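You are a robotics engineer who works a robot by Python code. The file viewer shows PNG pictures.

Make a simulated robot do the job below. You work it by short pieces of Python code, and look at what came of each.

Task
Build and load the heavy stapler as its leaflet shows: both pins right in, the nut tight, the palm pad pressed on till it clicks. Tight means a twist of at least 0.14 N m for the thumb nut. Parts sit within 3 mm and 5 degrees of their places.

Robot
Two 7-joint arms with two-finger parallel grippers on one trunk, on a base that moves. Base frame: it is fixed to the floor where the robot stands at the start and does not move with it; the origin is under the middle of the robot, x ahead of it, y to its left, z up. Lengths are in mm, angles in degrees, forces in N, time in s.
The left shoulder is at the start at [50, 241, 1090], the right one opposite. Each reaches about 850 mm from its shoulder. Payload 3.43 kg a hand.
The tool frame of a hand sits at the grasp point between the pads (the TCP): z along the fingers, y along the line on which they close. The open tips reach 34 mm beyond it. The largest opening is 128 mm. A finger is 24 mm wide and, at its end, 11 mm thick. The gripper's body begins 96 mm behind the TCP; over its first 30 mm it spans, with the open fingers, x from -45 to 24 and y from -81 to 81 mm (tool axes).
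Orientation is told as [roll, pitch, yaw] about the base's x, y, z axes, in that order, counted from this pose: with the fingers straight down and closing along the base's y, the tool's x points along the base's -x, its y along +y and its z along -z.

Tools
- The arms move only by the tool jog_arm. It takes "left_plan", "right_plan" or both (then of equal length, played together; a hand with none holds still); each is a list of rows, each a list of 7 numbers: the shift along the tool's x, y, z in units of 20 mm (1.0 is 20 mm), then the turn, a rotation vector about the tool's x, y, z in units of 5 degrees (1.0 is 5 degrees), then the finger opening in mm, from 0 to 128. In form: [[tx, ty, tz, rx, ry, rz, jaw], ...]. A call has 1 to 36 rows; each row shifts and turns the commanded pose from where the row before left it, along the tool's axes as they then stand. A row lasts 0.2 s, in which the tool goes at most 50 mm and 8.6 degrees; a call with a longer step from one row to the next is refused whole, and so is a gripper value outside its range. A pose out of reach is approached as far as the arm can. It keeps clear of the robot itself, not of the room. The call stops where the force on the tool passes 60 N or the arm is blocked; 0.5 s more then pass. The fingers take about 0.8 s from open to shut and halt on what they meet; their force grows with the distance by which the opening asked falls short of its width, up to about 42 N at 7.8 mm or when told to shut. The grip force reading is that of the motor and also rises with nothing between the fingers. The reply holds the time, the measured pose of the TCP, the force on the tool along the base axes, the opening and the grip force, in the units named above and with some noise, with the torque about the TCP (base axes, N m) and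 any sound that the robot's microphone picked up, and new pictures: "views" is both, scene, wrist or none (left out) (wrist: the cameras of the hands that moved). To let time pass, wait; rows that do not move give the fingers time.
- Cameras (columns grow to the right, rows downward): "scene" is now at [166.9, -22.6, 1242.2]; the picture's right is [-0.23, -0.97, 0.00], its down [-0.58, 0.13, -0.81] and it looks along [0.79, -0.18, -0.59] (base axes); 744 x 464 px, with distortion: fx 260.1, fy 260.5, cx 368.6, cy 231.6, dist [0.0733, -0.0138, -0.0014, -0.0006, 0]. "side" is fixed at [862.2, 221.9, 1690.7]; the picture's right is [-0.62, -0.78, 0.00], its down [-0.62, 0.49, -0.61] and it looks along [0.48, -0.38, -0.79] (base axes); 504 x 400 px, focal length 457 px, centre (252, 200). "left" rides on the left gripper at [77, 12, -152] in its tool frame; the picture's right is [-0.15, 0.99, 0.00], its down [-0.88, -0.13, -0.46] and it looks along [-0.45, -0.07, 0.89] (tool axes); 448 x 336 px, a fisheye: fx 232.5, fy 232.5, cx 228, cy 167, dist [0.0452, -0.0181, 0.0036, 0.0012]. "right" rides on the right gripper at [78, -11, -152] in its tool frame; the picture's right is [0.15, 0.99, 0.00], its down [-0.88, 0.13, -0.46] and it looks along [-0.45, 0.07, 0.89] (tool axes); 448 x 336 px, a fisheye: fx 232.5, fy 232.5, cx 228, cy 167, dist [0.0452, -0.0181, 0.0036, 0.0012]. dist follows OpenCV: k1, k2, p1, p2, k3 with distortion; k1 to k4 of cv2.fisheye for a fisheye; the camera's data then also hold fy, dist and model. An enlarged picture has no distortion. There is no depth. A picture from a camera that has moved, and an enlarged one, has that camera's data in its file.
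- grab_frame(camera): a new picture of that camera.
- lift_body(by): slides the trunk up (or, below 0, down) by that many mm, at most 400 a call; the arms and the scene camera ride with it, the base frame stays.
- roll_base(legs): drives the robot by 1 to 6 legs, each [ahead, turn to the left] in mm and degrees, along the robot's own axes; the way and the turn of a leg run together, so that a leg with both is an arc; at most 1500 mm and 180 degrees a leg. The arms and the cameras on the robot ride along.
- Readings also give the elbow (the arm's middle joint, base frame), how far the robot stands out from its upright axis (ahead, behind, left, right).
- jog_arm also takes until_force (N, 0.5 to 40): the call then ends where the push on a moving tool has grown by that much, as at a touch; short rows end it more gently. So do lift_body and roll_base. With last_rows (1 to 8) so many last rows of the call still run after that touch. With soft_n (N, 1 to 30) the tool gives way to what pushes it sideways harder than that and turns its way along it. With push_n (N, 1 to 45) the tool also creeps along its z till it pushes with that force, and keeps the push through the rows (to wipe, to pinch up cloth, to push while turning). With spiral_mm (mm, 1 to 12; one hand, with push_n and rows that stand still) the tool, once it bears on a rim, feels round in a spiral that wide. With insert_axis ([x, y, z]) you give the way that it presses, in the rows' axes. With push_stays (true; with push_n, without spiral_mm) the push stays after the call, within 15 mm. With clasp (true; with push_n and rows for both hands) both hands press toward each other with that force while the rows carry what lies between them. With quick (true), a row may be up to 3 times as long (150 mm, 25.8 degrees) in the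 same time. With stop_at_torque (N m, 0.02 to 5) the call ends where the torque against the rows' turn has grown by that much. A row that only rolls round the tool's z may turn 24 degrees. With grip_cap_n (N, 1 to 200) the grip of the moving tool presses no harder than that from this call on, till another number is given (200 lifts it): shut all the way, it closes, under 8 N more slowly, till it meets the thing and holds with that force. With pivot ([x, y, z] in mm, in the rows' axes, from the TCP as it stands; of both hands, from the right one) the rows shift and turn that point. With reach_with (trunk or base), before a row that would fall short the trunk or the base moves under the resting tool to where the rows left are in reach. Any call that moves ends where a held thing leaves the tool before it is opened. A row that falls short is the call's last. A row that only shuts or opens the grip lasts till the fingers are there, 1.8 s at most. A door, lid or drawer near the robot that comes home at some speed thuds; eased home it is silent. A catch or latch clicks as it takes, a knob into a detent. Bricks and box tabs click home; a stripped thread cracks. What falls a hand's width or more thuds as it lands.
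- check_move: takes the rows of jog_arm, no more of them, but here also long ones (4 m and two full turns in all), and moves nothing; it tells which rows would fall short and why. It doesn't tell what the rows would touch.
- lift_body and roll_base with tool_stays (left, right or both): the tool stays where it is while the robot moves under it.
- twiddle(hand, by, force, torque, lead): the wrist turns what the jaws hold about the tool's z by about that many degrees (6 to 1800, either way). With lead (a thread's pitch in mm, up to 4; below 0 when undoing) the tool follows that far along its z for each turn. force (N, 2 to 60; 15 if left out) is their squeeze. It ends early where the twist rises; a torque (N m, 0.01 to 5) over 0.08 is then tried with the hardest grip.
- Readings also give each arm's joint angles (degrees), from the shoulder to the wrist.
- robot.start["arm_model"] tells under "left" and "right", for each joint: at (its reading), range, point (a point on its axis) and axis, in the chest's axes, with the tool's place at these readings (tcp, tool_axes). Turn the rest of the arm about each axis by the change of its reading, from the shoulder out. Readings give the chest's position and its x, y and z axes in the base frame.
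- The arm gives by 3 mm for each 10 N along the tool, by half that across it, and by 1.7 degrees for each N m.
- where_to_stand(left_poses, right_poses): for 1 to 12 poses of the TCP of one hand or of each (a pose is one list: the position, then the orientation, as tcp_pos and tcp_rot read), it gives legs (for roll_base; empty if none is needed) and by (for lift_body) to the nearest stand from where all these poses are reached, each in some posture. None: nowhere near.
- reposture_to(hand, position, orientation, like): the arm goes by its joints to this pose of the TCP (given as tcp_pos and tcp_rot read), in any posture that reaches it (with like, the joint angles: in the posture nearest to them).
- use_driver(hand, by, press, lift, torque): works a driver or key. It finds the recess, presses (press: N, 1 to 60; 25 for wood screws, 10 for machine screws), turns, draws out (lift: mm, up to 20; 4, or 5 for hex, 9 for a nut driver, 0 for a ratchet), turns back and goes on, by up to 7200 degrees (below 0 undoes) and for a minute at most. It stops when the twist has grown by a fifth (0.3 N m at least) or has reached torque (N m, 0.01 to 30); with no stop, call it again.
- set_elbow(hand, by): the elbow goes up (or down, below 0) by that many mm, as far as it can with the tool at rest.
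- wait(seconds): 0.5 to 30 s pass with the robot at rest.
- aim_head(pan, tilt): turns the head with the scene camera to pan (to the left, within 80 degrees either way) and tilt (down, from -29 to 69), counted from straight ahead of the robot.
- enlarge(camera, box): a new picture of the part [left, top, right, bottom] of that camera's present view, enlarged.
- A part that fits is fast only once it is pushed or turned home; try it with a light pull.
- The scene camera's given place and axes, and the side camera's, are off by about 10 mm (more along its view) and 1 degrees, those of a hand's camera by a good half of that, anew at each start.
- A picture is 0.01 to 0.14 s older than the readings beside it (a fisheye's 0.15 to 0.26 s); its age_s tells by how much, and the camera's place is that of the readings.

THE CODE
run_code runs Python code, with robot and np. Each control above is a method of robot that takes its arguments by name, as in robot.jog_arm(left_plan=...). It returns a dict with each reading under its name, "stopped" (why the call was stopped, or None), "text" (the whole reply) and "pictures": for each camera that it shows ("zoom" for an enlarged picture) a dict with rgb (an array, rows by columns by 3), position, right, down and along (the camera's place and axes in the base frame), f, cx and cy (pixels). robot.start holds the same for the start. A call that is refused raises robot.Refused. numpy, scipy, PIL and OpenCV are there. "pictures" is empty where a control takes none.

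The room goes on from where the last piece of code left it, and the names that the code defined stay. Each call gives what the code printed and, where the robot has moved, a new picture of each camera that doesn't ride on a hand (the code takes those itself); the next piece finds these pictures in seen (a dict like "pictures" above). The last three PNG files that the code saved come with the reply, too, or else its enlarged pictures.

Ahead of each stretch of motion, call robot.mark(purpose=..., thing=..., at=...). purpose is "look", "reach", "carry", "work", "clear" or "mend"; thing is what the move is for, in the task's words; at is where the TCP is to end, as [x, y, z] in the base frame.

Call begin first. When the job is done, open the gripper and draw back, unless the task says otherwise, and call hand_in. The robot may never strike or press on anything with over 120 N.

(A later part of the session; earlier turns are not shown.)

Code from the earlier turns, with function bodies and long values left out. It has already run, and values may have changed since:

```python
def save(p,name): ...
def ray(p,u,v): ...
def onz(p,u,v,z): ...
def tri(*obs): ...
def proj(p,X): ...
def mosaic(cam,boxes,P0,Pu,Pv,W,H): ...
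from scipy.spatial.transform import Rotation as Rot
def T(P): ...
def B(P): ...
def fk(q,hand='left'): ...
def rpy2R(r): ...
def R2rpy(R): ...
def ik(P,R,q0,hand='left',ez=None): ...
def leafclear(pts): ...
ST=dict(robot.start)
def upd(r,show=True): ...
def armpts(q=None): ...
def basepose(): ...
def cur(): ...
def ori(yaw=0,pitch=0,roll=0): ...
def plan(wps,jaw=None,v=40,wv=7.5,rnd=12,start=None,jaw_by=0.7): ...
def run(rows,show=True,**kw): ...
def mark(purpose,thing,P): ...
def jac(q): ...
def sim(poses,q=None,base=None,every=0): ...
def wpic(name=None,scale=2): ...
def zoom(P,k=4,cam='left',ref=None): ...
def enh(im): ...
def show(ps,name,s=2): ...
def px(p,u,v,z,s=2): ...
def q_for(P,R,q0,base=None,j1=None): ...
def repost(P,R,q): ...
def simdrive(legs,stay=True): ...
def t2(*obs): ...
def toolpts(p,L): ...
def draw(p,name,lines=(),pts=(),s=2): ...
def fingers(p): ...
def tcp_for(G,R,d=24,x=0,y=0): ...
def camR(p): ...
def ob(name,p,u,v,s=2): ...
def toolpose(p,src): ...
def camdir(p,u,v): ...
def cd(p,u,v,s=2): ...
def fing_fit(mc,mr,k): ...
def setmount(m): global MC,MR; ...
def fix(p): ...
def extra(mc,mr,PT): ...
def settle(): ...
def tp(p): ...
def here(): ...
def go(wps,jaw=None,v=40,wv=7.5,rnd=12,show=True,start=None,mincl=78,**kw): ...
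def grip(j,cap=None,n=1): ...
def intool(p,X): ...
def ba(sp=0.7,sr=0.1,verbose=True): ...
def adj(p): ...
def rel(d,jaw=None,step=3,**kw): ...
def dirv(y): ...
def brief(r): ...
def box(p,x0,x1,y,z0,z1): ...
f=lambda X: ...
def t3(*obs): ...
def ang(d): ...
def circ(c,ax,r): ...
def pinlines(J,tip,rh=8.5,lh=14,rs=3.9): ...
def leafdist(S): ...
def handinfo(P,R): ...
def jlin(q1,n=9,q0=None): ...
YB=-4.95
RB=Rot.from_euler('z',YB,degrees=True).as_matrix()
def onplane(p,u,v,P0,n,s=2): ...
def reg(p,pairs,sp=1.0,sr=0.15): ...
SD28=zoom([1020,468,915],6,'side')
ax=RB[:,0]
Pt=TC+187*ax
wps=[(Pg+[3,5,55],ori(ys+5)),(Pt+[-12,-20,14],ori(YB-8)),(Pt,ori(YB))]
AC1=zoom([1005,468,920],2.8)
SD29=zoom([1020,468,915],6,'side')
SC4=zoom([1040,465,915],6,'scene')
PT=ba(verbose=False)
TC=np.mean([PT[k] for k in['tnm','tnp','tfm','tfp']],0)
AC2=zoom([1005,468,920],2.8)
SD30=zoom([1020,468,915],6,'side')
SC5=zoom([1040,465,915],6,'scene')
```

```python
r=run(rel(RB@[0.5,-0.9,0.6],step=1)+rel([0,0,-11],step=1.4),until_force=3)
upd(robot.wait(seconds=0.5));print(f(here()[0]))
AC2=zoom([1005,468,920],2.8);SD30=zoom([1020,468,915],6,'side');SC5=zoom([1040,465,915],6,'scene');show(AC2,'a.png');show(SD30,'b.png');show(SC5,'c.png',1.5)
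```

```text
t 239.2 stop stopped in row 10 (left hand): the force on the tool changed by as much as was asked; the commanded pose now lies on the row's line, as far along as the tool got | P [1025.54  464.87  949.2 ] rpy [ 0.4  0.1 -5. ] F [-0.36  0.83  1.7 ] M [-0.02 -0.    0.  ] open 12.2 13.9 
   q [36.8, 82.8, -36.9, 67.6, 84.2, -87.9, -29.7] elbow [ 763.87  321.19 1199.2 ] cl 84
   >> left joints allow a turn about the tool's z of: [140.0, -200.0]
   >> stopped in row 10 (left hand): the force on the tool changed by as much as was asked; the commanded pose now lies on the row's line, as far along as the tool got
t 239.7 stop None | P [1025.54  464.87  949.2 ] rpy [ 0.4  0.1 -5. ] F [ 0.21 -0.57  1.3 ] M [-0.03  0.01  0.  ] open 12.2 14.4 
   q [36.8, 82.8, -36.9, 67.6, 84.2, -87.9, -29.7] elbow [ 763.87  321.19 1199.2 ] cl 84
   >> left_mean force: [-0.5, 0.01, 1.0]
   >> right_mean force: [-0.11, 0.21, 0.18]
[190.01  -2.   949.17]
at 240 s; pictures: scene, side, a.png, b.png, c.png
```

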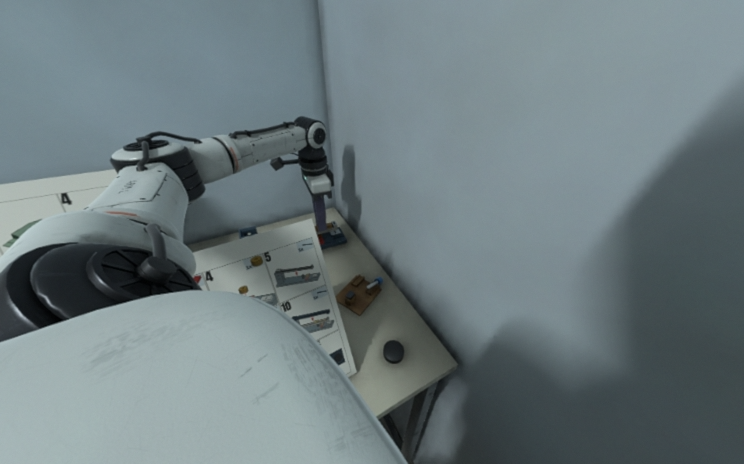

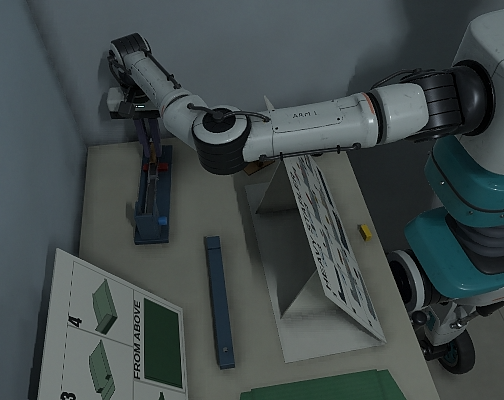

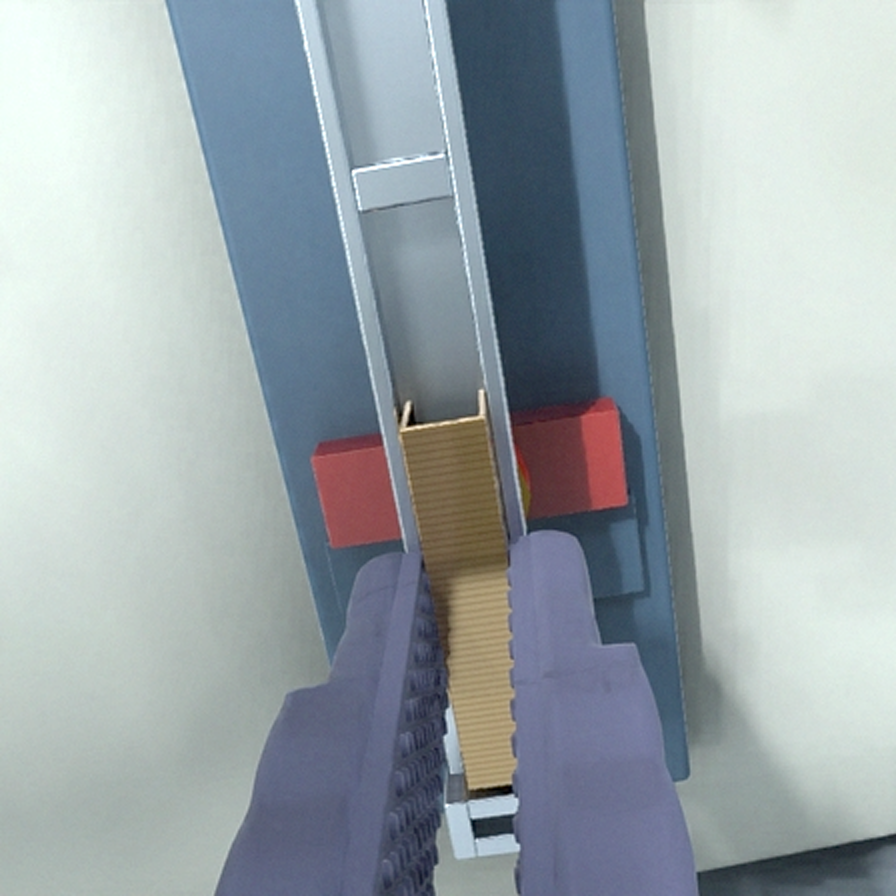

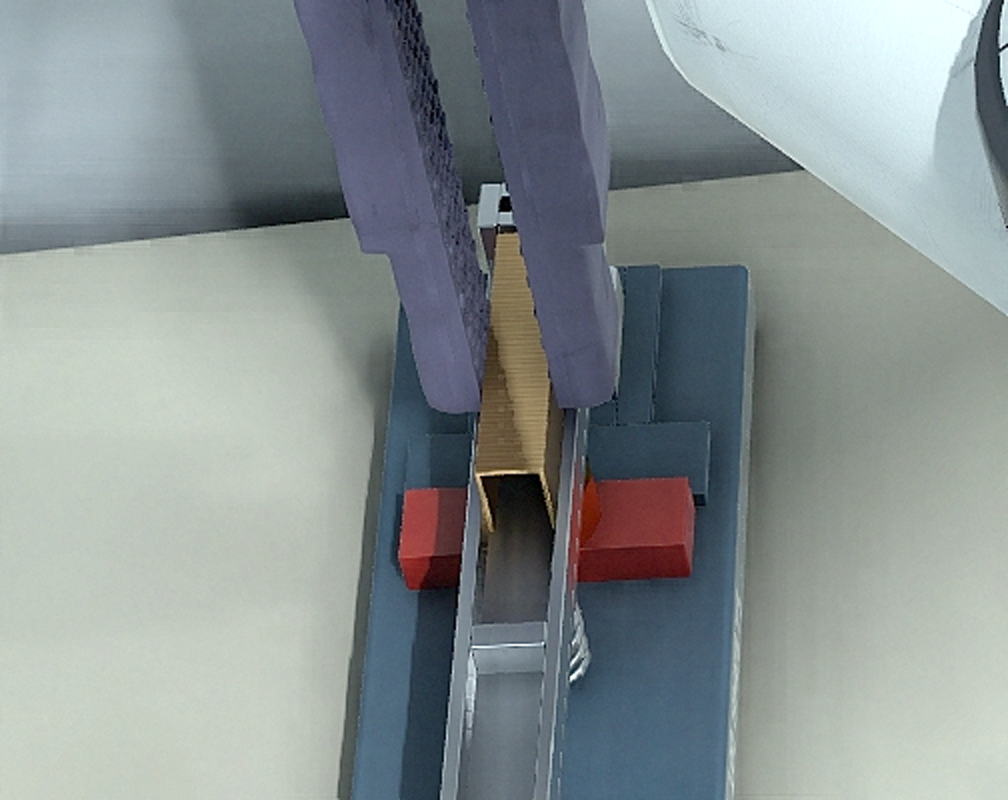

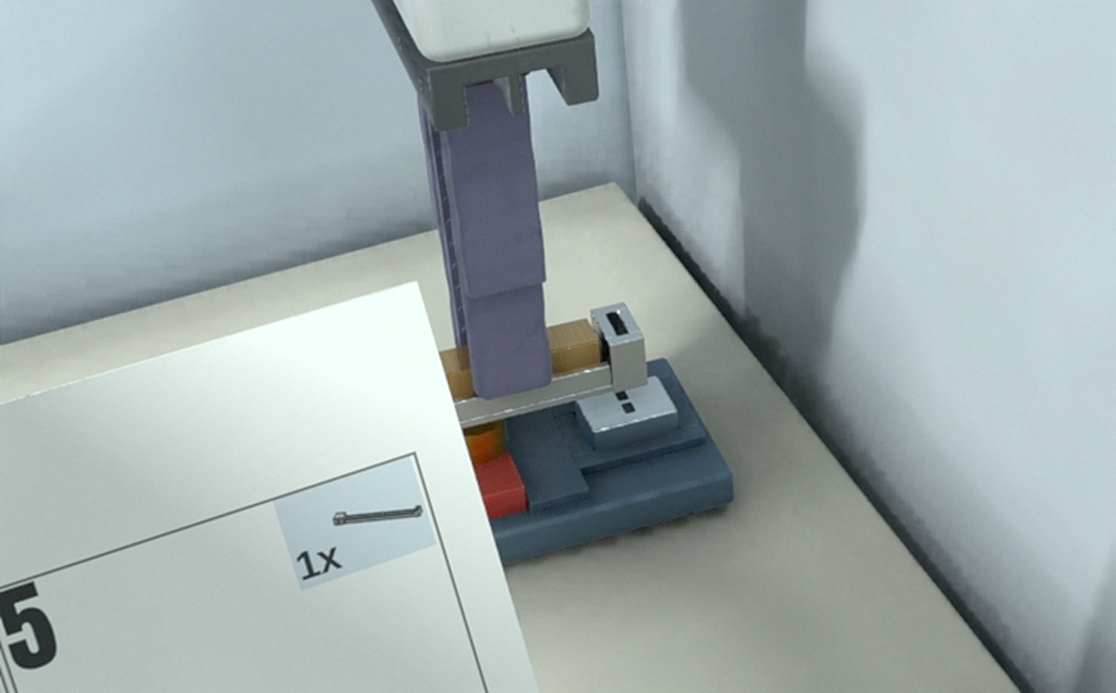

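```python
r=run(rel(RB@[1,0,0.8],step=2)+rel(RB@[3,0,0],step=0.7),until_force=3)
mark('clear','staple strip',[1020,465,1000])
grip(28)
r=go([([1020,465,1005],ori(YB))],v=25)
settle();AC3=zoom([1015,468,920],3);SD31=zoom([1020,468,915],6,'side');SD32=zoom([790,25,870],6,'side');show(AC3,'a.png');show(SD31,'b.png');show(SD32,'c.png')
```

```text
t 241.2 stop None | P [1030.21  464.75  950.  ] rpy [ 0.4  0.2 -5. ] F [-1.39 -0.79  0.4 ] M [-0.01  0.03 -0.02] open 12.2 14.0 
   q [37.8, 81.8, -36.7, 66.9, 83.0, -88.8, -29.7] elbow [ 766.72  320.62 1193.3 ] cl 82
   >> left joints allow a turn about the tool's z of: [140.0, -200.0]
t 241.7 stop None | P [1031.29  465.48  948.8 ] rpy [ 0.4  0.2 -5. ] F [-0.11 -0.41  0.1 ] M [-0.04 -0.    0.02] open 28.5 0.0 
   q [37.9, 81.6, -36.6, 66.9, 82.8, -88.9, -29.6] elbow [ 766.42  320.33 1193.1 ] cl 81
   >> left_mean force: [-0.84, 0.48, -0.14]
   >> right_mean force: [-0.06, 0.06, -0.25]
   >> left joints allow a turn about the tool's z of: [140.0, -200.0]
t 242.8 stop None | P [1021.39  465.51 1007.1 ] rpy [-0.1  0.  -5. ] F [-0.87  0.31 -0.3 ] M [-0.01 -0.04 -0.02] open 28.5 0.1 
   q [41.5, 85.1, -33.5, 69.2, 83.8, -96.3, -29.8] elbow [ 758.53  323.11 1213.  ] cl 94
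   >> left joints allow a turn about the tool's z of: [140.0, -200.0]
at 243 s; pictures: scene, side, a.png, b.png, c.png
```

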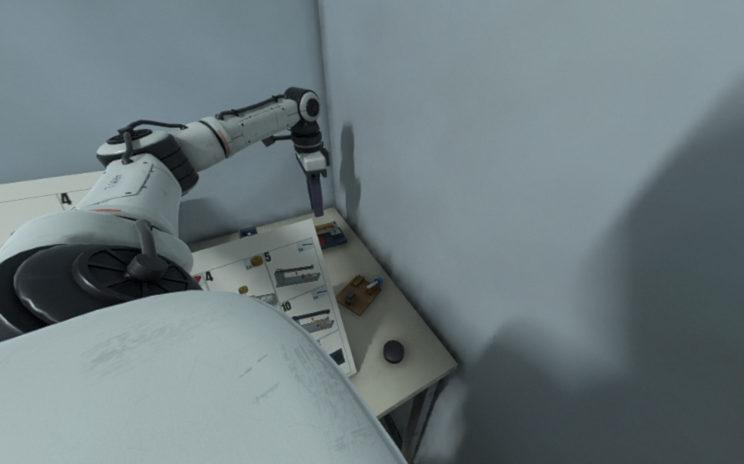

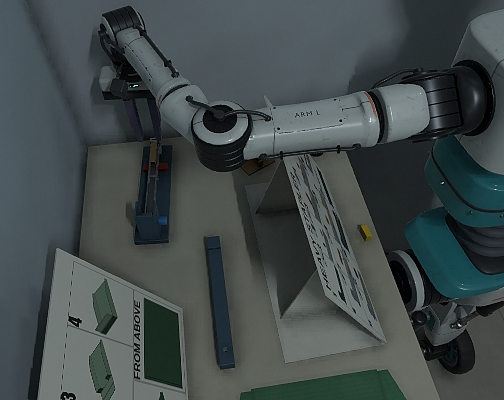

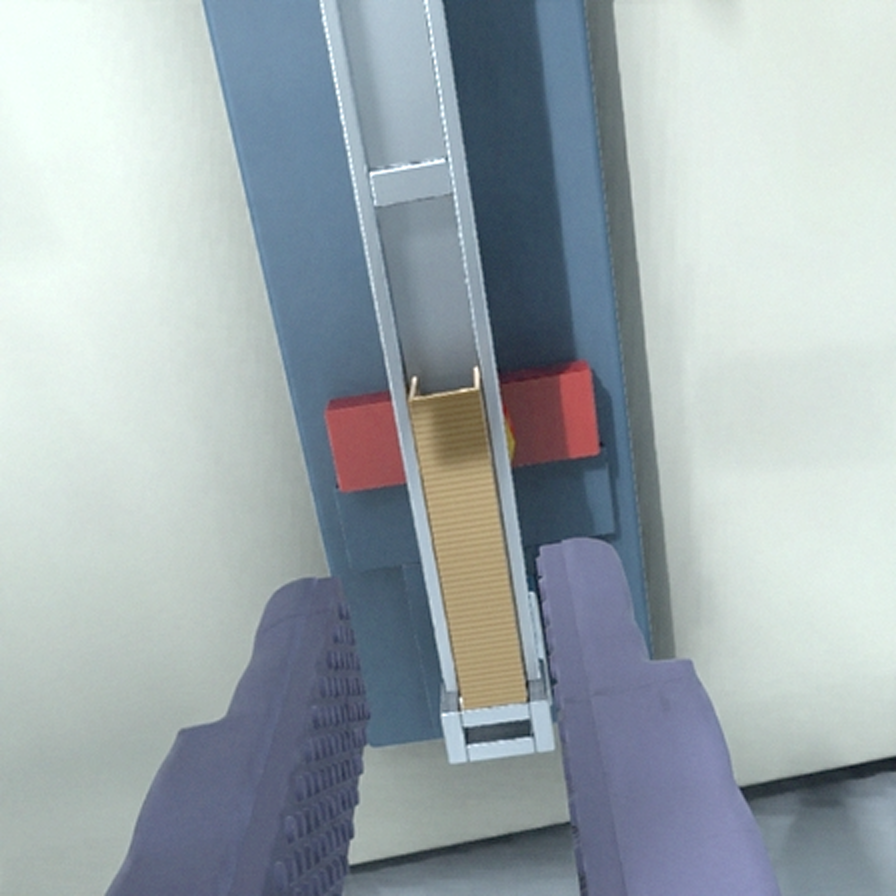

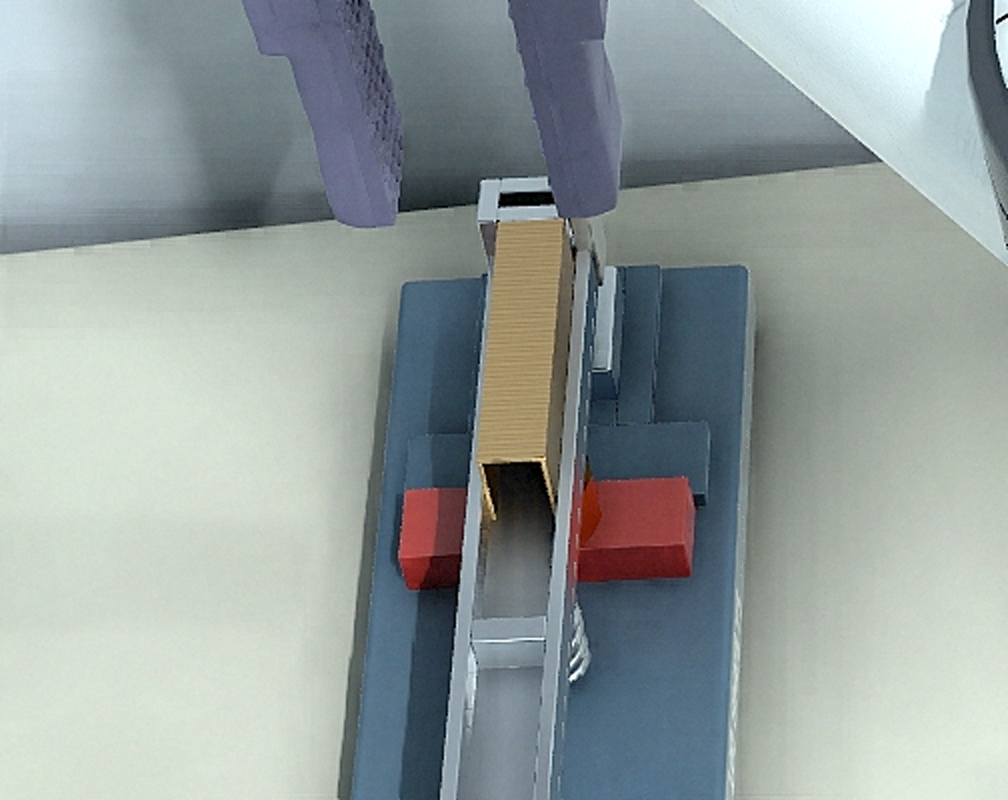

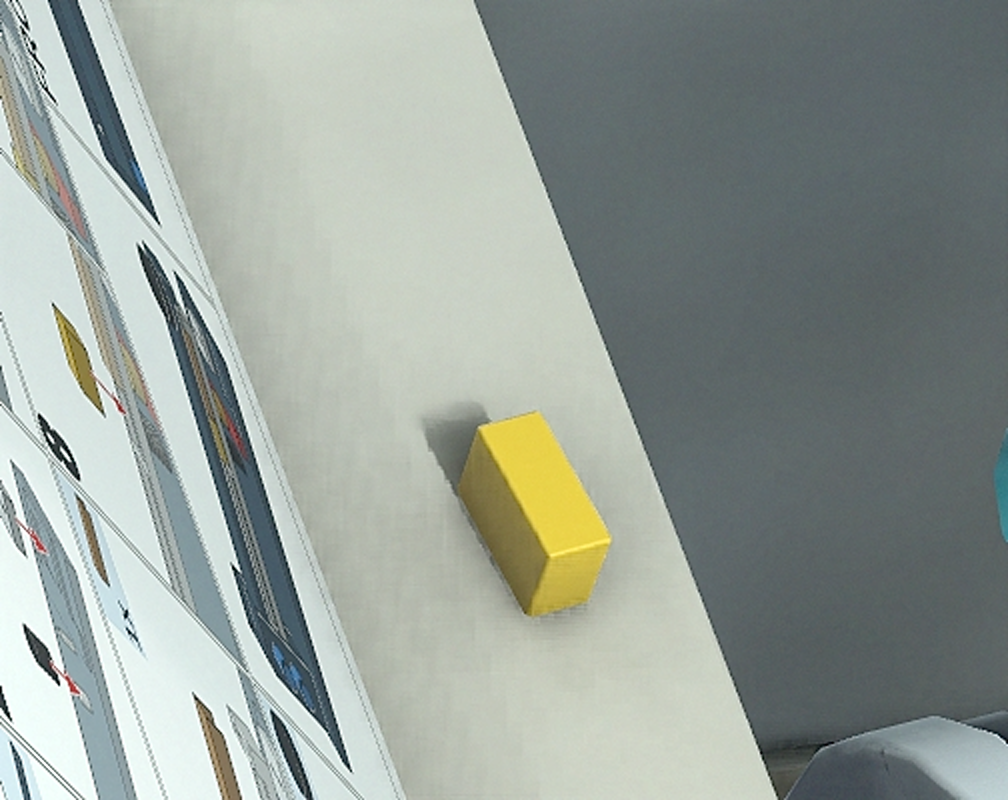

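```python
s=adj(SD32)
for z in (878,880,882): print(z,px(s,549,557,z),px(s,531,617,860.5))
c=np.array([px(s,*uv,881) for uv in[(549,557),(611,539),(539,411),(478,428)]]);PU=c.mean(0);d=c[2]+c[3]-c[0]-c[1];yp=np.degrees(np.arctan2(d[1],d[0]));print(PU,yp,np.linalg.norm(d)/2,np.linalg.norm(c[0]-c[1]))
b0=basepose();DR=250;b1=b0-np.r_[DR*dirv(b0[2])[:2],0];print(b0,b1)
Ph=PU+DR*dirv(b0[2]);Ph[2]=1075
wps=[([1005,400,1060],ori(0)),([1015,200,1075],ori(yp)),(Ph,ori(yp))]
rows,poses=plan(wps,start=here());q=sim(poses,every=2);print([handinfo(*p) for p in poses[::3]]);print(robot.check_move(left_plan=rows)['text'])
P1_=np.array([PU[0],PU[1],1075]);rows2,poses2=plan([([PU[0],PU[1],906],ori(yp))],start=(P1_,ori(yp)));sim(poses2,q,b1,every=2);print(handinfo(*poses2[-1]))
for j1 in (-40,-20,0,100,120):
    q,e=q_for([PU[0],PU[1],906],ori(yp),[j1,110 if j1<50 else 70,-20 if j1<50 else -130,120,90,-55,50],b1,j1=j1);Rc=Rot.from_euler('z',b1[2],degrees=True).as_matrix();pts=fk(q)[2]@Rc.T+[b1[0],b1[1],1230];print(q.round(),round(e,1),pts[3].round(),round(leafclear(pts)))
```

```text
878 [751.43  31.27 878.  ] [749.87  31.47 860.5 ]
880 [750.25  32.07 880.  ] [749.87  31.47 860.5 ]
882 [749.06  32.87 882.  ] [749.87  31.47 860.5 ]
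[764.97  28.5  881.  ] 8.274869761406533 28.974490844334596 12.265018330285878
[ 730.79 -232.83    6.8 ] [ 482.55 -262.43    6.8 ]
0 [1016.  452. 1017.] [ 41.  87. -33.  73.  85. -97. -26.] err 0.0 el [ 747.  323. 1219.] cl 99 min 99
2 [1006.  396. 1059.] [ 40.  95. -33.  89.  94. -98. -11.] err 0.1 el [ 718.  320. 1254.] cl 121 min 99
4 [1009.  321. 1066.] [ 41.  97. -32. 104.  97. -97.   7.] err 0.1 el [ 711.  319. 1262.] cl 126 min 99
6 [1013.  246. 1072.] [  42.   91.  -28.  116.   97. -102.   25.] err 0.1 el [ 729.  322. 1241.] cl 113 min 99
8 [1015.  171. 1075.] [  47.   78.  -26.  125.   96. -112.   45.] err 0.1 el [ 780.  320. 1195.] cl 82 min 82
10 [1014.   96. 1075.] [  63.   67.  -41.  132.   98. -114.   63.] err 0.1 el [ 841.  306. 1184.] cl 73 min 72
12 [1013.   58. 1075.] [  68.   61.  -46.  134.   99. -115.   72.] err 0.0 el [ 877.  293. 1181.] cl 68 min 68
['umax 1065 wmax 521 zmin 983 leaf 173', 'umax 1055 wmax 427 zmin 1029 leaf 89', 'umax 1062 wmax 316 zmin 1038 leaf 72', 'umax 1064 wmax 203 zmin 1041 leaf 56', 'umax 1063 wmax 128 zmin 1041 leaf 94']
every row is in reach
0 [ 765.   28. 1057.] [  65.   62.  -47.  135.   96. -113.   71.] err 0.0 el [ 622.  265. 1176.] cl 60 min 60
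2 [765.  28. 983.] [  54.   65.  -53.  136.   82. -103.   67.] err 0.0 el [ 597.  269. 1154.] cl 43 min 43
4 [765.  28. 919.] [ 46.  65. -58. 134.  71. -95.  65.] err 0.0 el [ 584.  267. 1135.] cl 15 min 15
5 [765.  28. 906.] [ 44.  65. -60. 133.  69. -93.  64.] err 0.0 el [ 582.  267. 1131.] cl 9 min 9
umax 815 wmax 98 zmin 872 leaf 18
[-47. 147.  14. 133.  89. -32.  77.] 0.1 [ 688.  171. 1395.] 171
[-47. 147.  14. 133.  89. -32.  77.] 0.3 [ 688.  171. 1395.] 171
[  16.   47.  -25.  133.   56. -115.   53.] 0.3 [ 555.  210. 1024.] 5
[ 100.   64. -122.  133.   77.  -70.   71.] 0.0 [ 620.  270. 1246.] 88
[ 120.   54. -146.  133.   82.  -56.   74.] 0.0 [ 647.  247. 1311.] 127
at 243 s; pictures: scene, side
```

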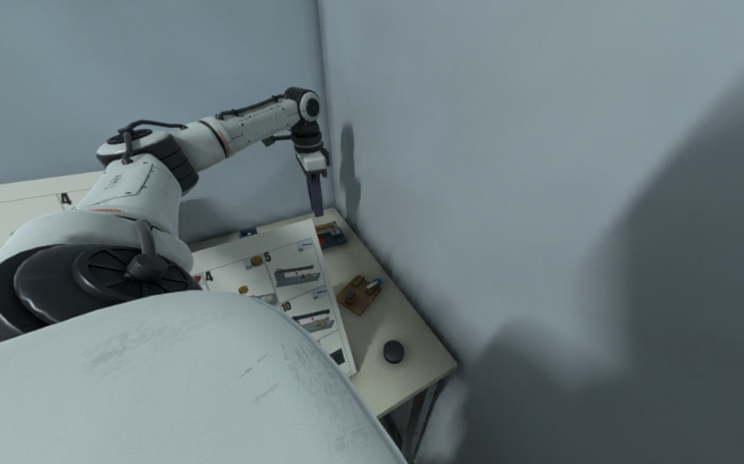

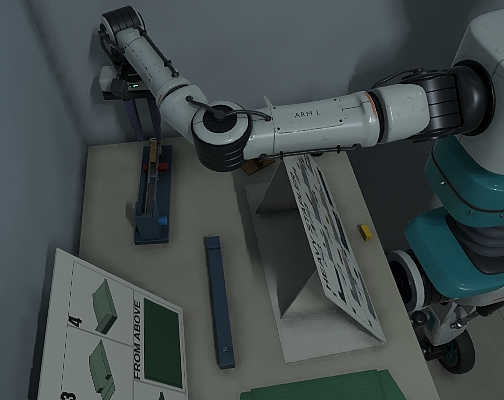

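```python
DR=290;b1=b0-np.r_[DR*dirv(b0[2])[:2],0];Ph=PU+DR*dirv(b0[2]);Ph[2]=1065
Pm=np.array([1040,370,1055])
q1,e=q_for(Pm,ori(3),[125,82,-115,90,90,-95,0],j1=125);print(q1,e);jlin(q1,7)
wps=[([1050,200,1065],ori(yp)),(Ph,ori(yp))]
rows,poses=plan(wps,start=(Pm,ori(3)));q=sim(poses,q1,every=2);print([handinfo(*p) for p in poses[::2]])
P1_=np.array([PU[0],PU[1],1065]);rows2,poses2=plan([([PU[0],PU[1],906],ori(yp))],start=(P1_,ori(yp)));sim(poses2,q,b1,every=2)
```

```text
[ 125.     87.24 -115.8    89.03   91.44  -99.19   -2.27] 6.024692891620732e-06
[1021.  465. 1008.] [-0. -0. -5.] [ 758.  323. 1212.] 94 umax 1070 wmax 535 zmin 974 leaf 187
[1033.  448. 1019.] [ 0. -0. -4.] [ 761.  323. 1219.] 98 umax 1081 wmax 517 zmin 985 leaf 173
[1042.  432. 1029.] [ 0. -1. -3.] [ 761.  323. 1225.] 102 umax 1089 wmax 499 zmin 995 leaf 161
[1046.  416. 1038.] [ 0. -1. -2.] [ 761.  323. 1230.] 105 umax 1093 wmax 483 zmin 1004 leaf 150
[1048.  400. 1045.] [ 1. -0. -1.] [ 759.  323. 1235.] 108 umax 1095 wmax 467 zmin 1011 leaf 139
[1048.  385. 1050.] [ 0. -0.  1.] [ 756.  323. 1239.] 111 umax 1094 wmax 452 zmin 1016 leaf 129
[1045.  369. 1054.] [0. 0. 3.] [ 752.  323. 1242.] 112 umax 1093 wmax 438 zmin 1020 leaf 119
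0 [1041.  353. 1056.] [ 125.   87. -116.   92.   92.  -99.    1.] err 0.0 el [ 746.  323. 1242.] cl 113 min 113
2 [1045.  283. 1060.] [ 125.   86. -115.  105.   95.  -99.   17.] err 0.0 el [ 751.  323. 1246.] cl 116 min 113
4 [1049.  210. 1064.] [ 125.   81. -115.  114.   99.  -97.   34.] err 0.0 el [ 773.  321. 1261.] cl 125 min 113
6 [1051.  136. 1065.] [ 124.   73. -114.  122.  102.  -92.   48.] err 0.0 el [ 809.  313. 1284.] cl 140 min 113
8 [1053.   75. 1065.] [ 123.   64. -113.  125.  105.  -88.   60.] err 0.0 el [ 850.  297. 1307.] cl 155 min 113
9 [1053.   63. 1065.] [ 123.   62. -113.  126.  106.  -87.   62.] err 0.0 el [ 859.  293. 1312.] cl 159 min 113
['umax 1089 wmax 422 zmin 1022 leaf 106', 'umax 1094 wmax 352 zmin 1026 leaf 92', 'umax 1099 wmax 280 zmin 1030 leaf 84', 'umax 1101 wmax 206 zmin 1031 leaf 89', 'umax 1102 wmax 145 zmin 1031 leaf 108']
0 [ 765.   28. 1048.] [ 121.   62. -114.  127.  104.  -85.   62.] err 0.0 el [ 573.  259. 1307.] cl 162 min 162
2 [765.  28. 979.] [ 113.   62. -120.  128.   93.  -76.   64.] err 0.0 el [ 585.  259. 1285.] cl 140 min 140
4 [765.  28. 918.] [ 105.   59. -124.  126.   84.  -69.   66.] err 0.0 el [ 601.  255. 1265.] cl 108 min 108
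5 [765.  28. 906.] [ 104.   59. -125.  125.   82.  -67.   67.] err 0.0 el [ 605.  253. 1261.] cl 101 min 101
at 243 s; pictures: none, as the robot has not moved
```

```python
mark('reach','yellow pusher',[PU[0],PU[1],906])
r=repost(Pm,ori(3),q1)
r=go(wps,v=40,jaw=34)
assert not r['stopped']
r=upd(robot.roll_base(legs=[[-DR,0]]));print(basepose())
r=go([([PU[0],PU[1],985],ori(yp)),([PU[0],PU[1],945],ori(yp))],v=35)
settle();AD1=zoom(PU,3.2);draw(fix(AD1),'a.png',fingers(fix(AD1)),list(c));print(tp(AD1)[0])
```

```text
t 246.4 stop None | P [1040.69  369.46 1053.7 ] rpy [0.1 0.1 2.6] F [-0.66 -0.26  0.1 ] M [-0.    0.02 -0.01] open 28.5 0.0 
   q [95.6, 88.2, -84.5, 89.6, 90.0, -101.1, -2.5] elbow [ 748.19  321.28 1234.5 ] cl 108
t 248.7 stop None | P [1054.29   63.14 1064.7 ] rpy [ 0.1 -0.3  8.6] F [-0.41  0.11 -0.9 ] M [ 0.   -0.01 -0.01] open 34.5 0.0 
   q [95.7, 64.3, -81.4, 126.6, 100.0, -99.4, 65.3] elbow [ 876.14  301.06 1247.2 ] cl 118
   >> left joints allow a turn about the tool's z of: [230.0, -110.0]
t 251.0 stop None | P [ 765.15   31.57 1065.9 ] rpy [-0.2 -0.4  8.8] F [-0.42  0.34 -0.3 ] M [-0.01 -0.    0.01] open 34.5 0.1 
   q [95.7, 64.4, -81.3, 126.4, 100.1, -99.4, 65.0] elbow [ 585.33  266.14 1247.9 ] cl 118
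[ 446.99 -262.87    6.9 ]
Traceback (most recent call last):
  File "code87", line 7, in <module>
    r=go([([PU[0],PU[1],985],ori(yp)),([PU[0],PU[1],945],ori(yp))],v=35)
  File "code28", line 10, in go
    if float(s.getvalue().split()[-1])<mincl: raise RuntimeError('clearance '+s.getvalue())
                                              ^^^^^^^^^^^^^^^^^^^^^^^^^^^^^^^^^^^^^^^^^^^^^
RuntimeError: clearance 5 [765.  28. 945.] [ 82.  64. -91. 128.  82. -85.  65.] err 0.0 el [ 586.  269. 1208.] cl 76 min 76
at 251 s; pictures: scene, side
```

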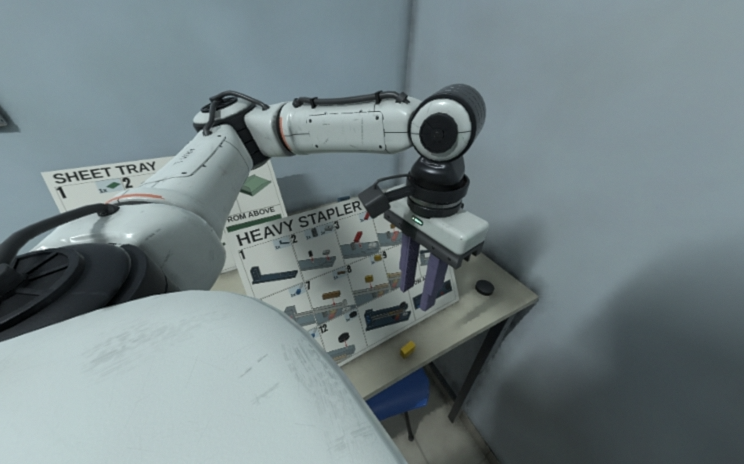

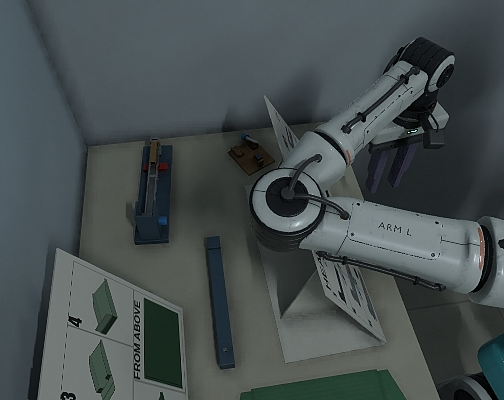

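```python
upd(robot.set_elbow(hand='left',by=70))
r=go([([PU[0],PU[1],985],ori(yp)),([PU[0],PU[1],940],ori(yp))],v=35)
settle();AD1=zoom(PU,3.2);draw(fix(AD1),'a.png',fingers(fix(AD1)),list(c));print(tp(AD1)[0])
LZ=zoom([620,110,940],4,'scene');show(LZ,'b.png',1.5)
```

```text
t 252.2 stop None | P [ 764.75   31.46 1065.7 ] rpy [-0.2 -0.4  8.8] F [ 0.17 -0.71  1.2 ] M [ 0.02 -0.02  0.04] open 34.5 0.2 
   q [123.5, 62.8, -113.1, 126.4, 105.9, -86.9, 62.2] elbow [ 572.92  261.87 1310.9 ] cl 164
t 254.4 stop None | P [765.95  28.12 940.2 ] rpy [ 0.  -0.2  8.5] F [-0.51  0.29  0.7 ] M [0.02 0.01 0.03] open 34.5 0.1 
   q [109.1, 60.2, -123.6, 127.0, 87.4, -71.0, 66.1] elbow [ 597.06  259.21 1273.5 ] cl 120
   >> left joints allow a turn about the tool's z of: [230.0, -100.0]
[765.98  28.52 939.85]
at 255 s; pictures: scene, side, a.png, b.png
```

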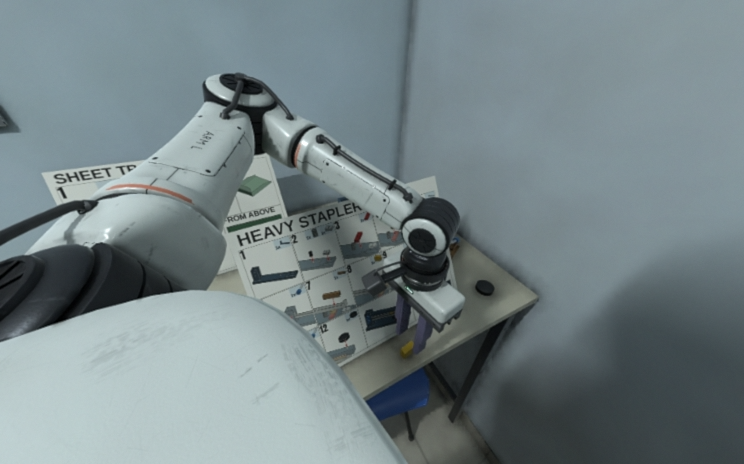

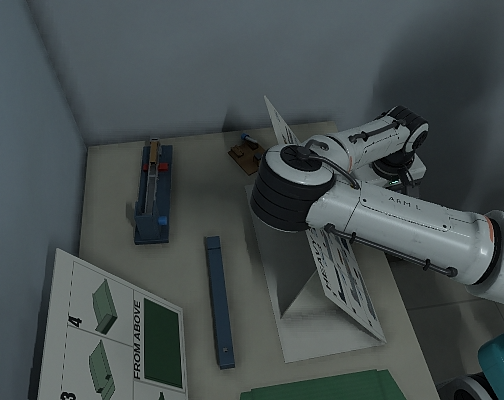

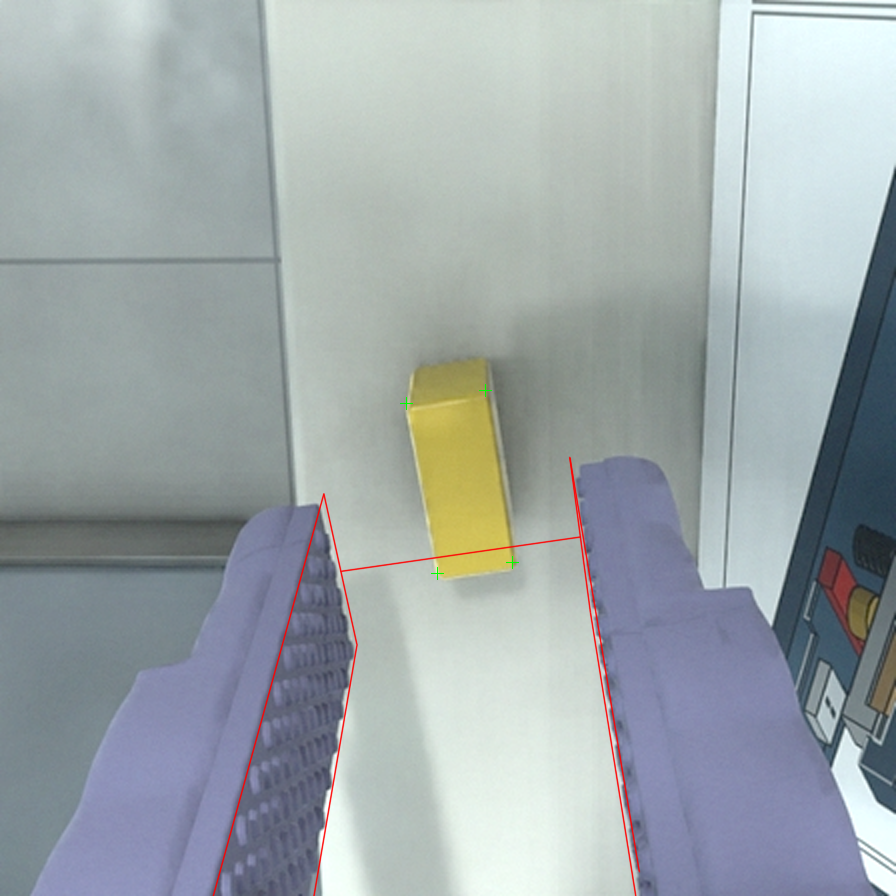

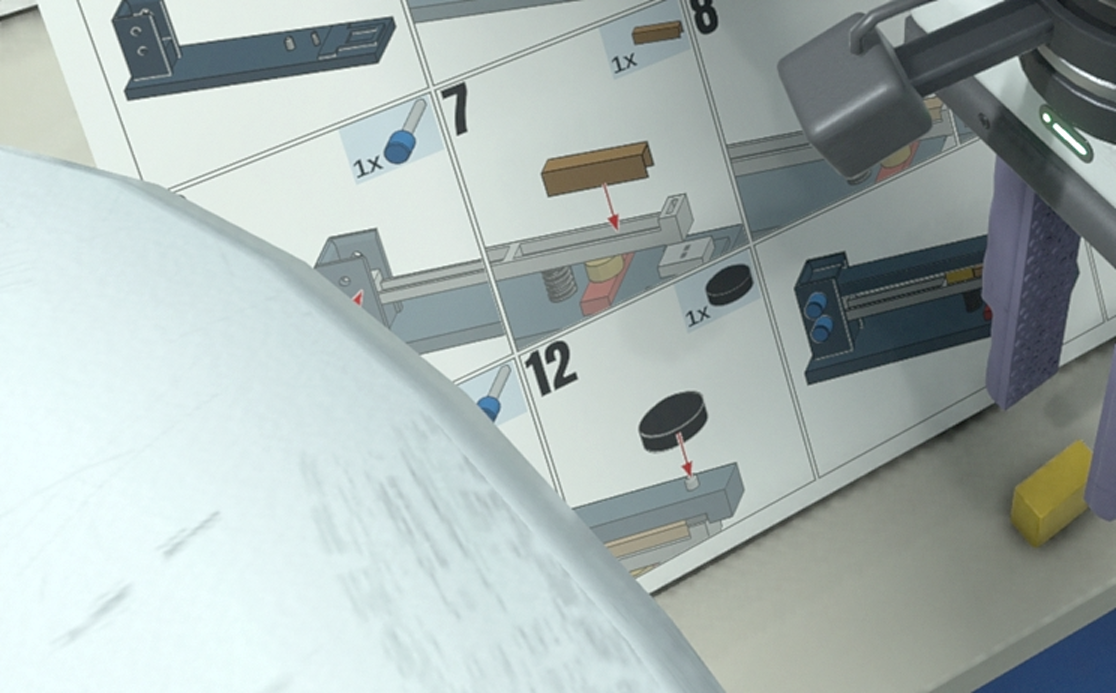

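```python
a=fix(AD1);cc=np.mean([px(a,*uv,881) for uv in[(406,410),(489,397),(516,570),(439,579)]],0);print(cc)
r=go([([cc[0],cc[1],906],ori(yp))],jaw=24,v=18,start=tp(a))
r=grip(0,18);settle();AD2=zoom(cc,3.2);show(AD2,'a.png');print(tp(AD2)[0])
assert 10<ST['left_opening']<14
Pt=TC+143.5*ax;Pt[2]=972
mark('carry','yellow pusher',[Pt[0],Pt[1],951])
r=go([([PU[0],PU[1],1065],ori(yp))],v=40)
r=upd(robot.roll_base(legs=[[286,0]]));print(basepose())
wps=[([1048,220,1065],ori(5)),([1025,370,1050],ori(0)),(Pt+[4,-8,28],ori(YB)),(Pt,ori(YB))]
rows,poses=plan(wps,start=here());sim(poses,every=3);print([handinfo(*p) for p in poses[::3]])
```

```text
[766.19  28.87 881.  ]
t 256.3 stop None | P [766.54  28.91 905.9 ] rpy [ 0.1 -0.1  8.5] F [-0.05  0.89  0.8 ] M [ 0.05 -0.01  0.  ] open 23.3 0.1 
   q [101.8, 59.7, -122.2, 125.3, 81.9, -68.8, 67.1] elbow [ 603.13  256.21 1252.1 ] cl 96
   >> left joints allow a turn about the tool's z of: [240.0, -100.0]
t 257.5 stop None | P [766.54  28.91 905.7 ] rpy [ 0.1 -0.1  8.5] F [ 0.23 -0.21  0.8 ] M [0.01 0.   0.03] open 12.2 15.2 
   q [101.8, 59.7, -122.2, 125.3, 81.9, -68.8, 67.1] elbow [ 603.13  256.21 1252.1 ] cl 96
   >> left_mean force: [-0.01, 0.15, -0.07]
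   >> right_mean force: [0.02, 0.08, -0.23]
   >> left joints allow a turn about the tool's z of: [240.0, -100.0]
[763.92  28.78 905.82]
t 259.7 stop None | P [ 766.44   28.28 1064.6 ] rpy [-0.1 -0.3  8. ] F [-0.07  0.53 -0.1 ] M [-0.01 -0.02  0.  ] open 12.2 15.6 
   q [120.3, 62.6, -109.1, 126.1, 105.5, -88.5, 62.2] elbow [ 574.83  260.54 1302.3 ] cl 159
   >> left joints allow a turn about the tool's z of: [230.0, -110.0]
t 261.5 stop None | P [1054.24   61.39 1064.  ] rpy [-0.1  0.   7.9] F [-0.26 -0.95 -0.9 ] M [-0.02  0.07 -0.02] open 12.2 15.1 
   q [120.3, 62.6, -109.1, 126.1, 105.6, -88.5, 62.2] elbow [ 862.44  294.   1301.  ] cl 153
[ 731.09 -230.71    6.8 ]
0 [1053.   80. 1065.] [ 120.   65. -110.  125.  105.  -89.   59.] err 0.0 el [ 850.  301. 1298.] cl 149 min 149
3 [1049.  196. 1065.] [ 122.   80. -111.  117.   99.  -97.   34.] err 0.0 el [ 779.  323. 1261.] cl 125 min 125
6 [1034.  314. 1056.] [ 123.   89. -112.  102.   93. -101.    8.] err 0.0 el [ 738.  325. 1236.] cl 108 min 108
9 [1002.  422. 1022.] [ 121.   93. -114.   84.   88.  -97.  -18.] err 0.0 el [ 720.  324. 1223.] cl 100 min 100
12 [980. 471. 972.] [ 117.   94. -119.   74.   89.  -88.  -31.] err 0.0 el [ 718.  323. 1220.] cl 99 min 99
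['umax 1103 wmax 149 zmin 1031 leaf 106', 'umax 1098 wmax 265 zmin 1031 leaf 85', 'umax 1081 wmax 382 zmin 1022 leaf 80', 'umax 1050 wmax 490 zmin 988 leaf 139', 'umax 1029 wmax 540 zmin 938 leaf 186']
at 262 s; pictures: scene, side, a.png
```

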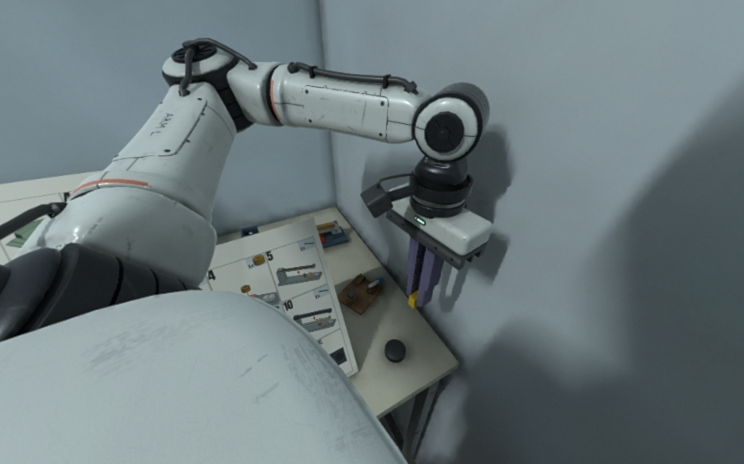

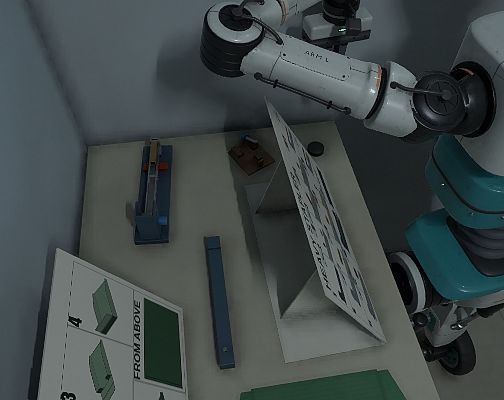

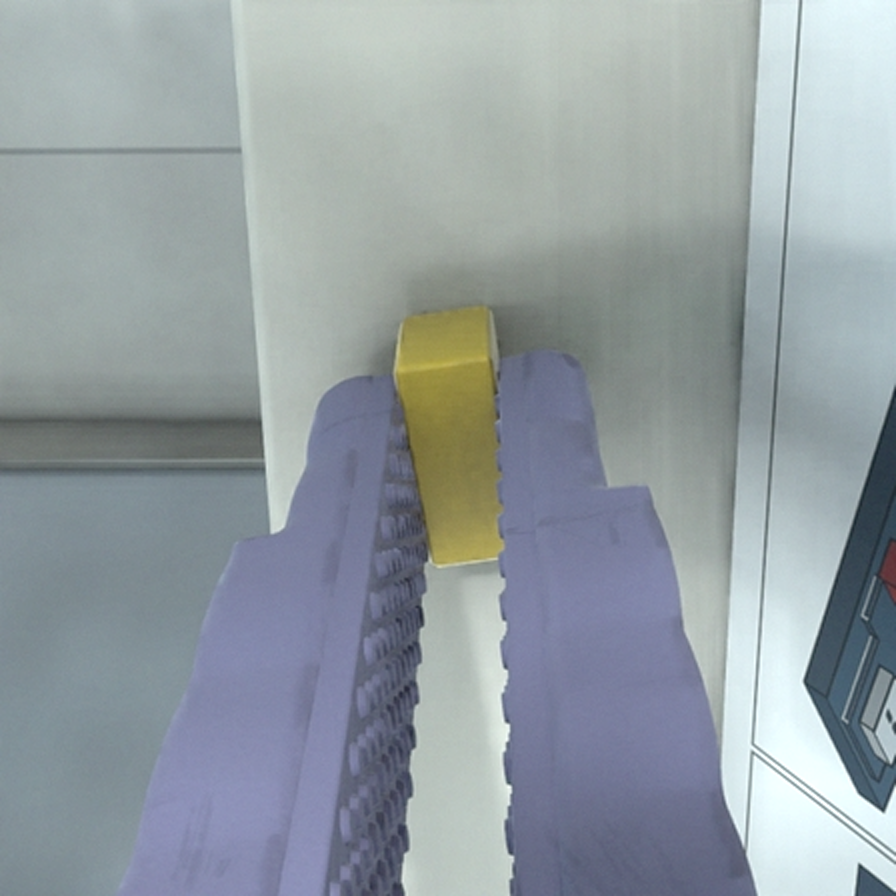

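```python
PDs=zoom([1027,78,870],6,'side');PDc=zoom([1027,78,870],6,'scene');PDw=zoom([1027,78,870],5)
wps[-1]=(Pt+[0,0,4],ori(YB))
r=go(wps,v=38,rnd=14)
settle();AE1=zoom([990,470,920],3.3);SD33=zoom([1020,468,915],6,'side');show(AE1,'a.png');show(SD33,'b.png');show([PDs,PDw],'c.png');print(f(tp(AE1)[0]))
```

```text
t 265.3 stop None | P [977.85 469.36 976.1 ] rpy [ 0.1 -0.3 -4.7] F [-0.66 -0.26  0.3 ] M [0.01 0.03 0.01] open 12.2 15.3 
   q [116.3, 94.2, -116.8, 74.6, 88.4, -88.7, -30.6] elbow [ 714.57  319.38 1218.8 ] cl 96
   >> left joints allow a turn about the tool's z of: [140.0, -200.0]
[140.54  -0.23 976.06]
at 266 s; pictures: scene, side, a.png, b.png, c.png
```

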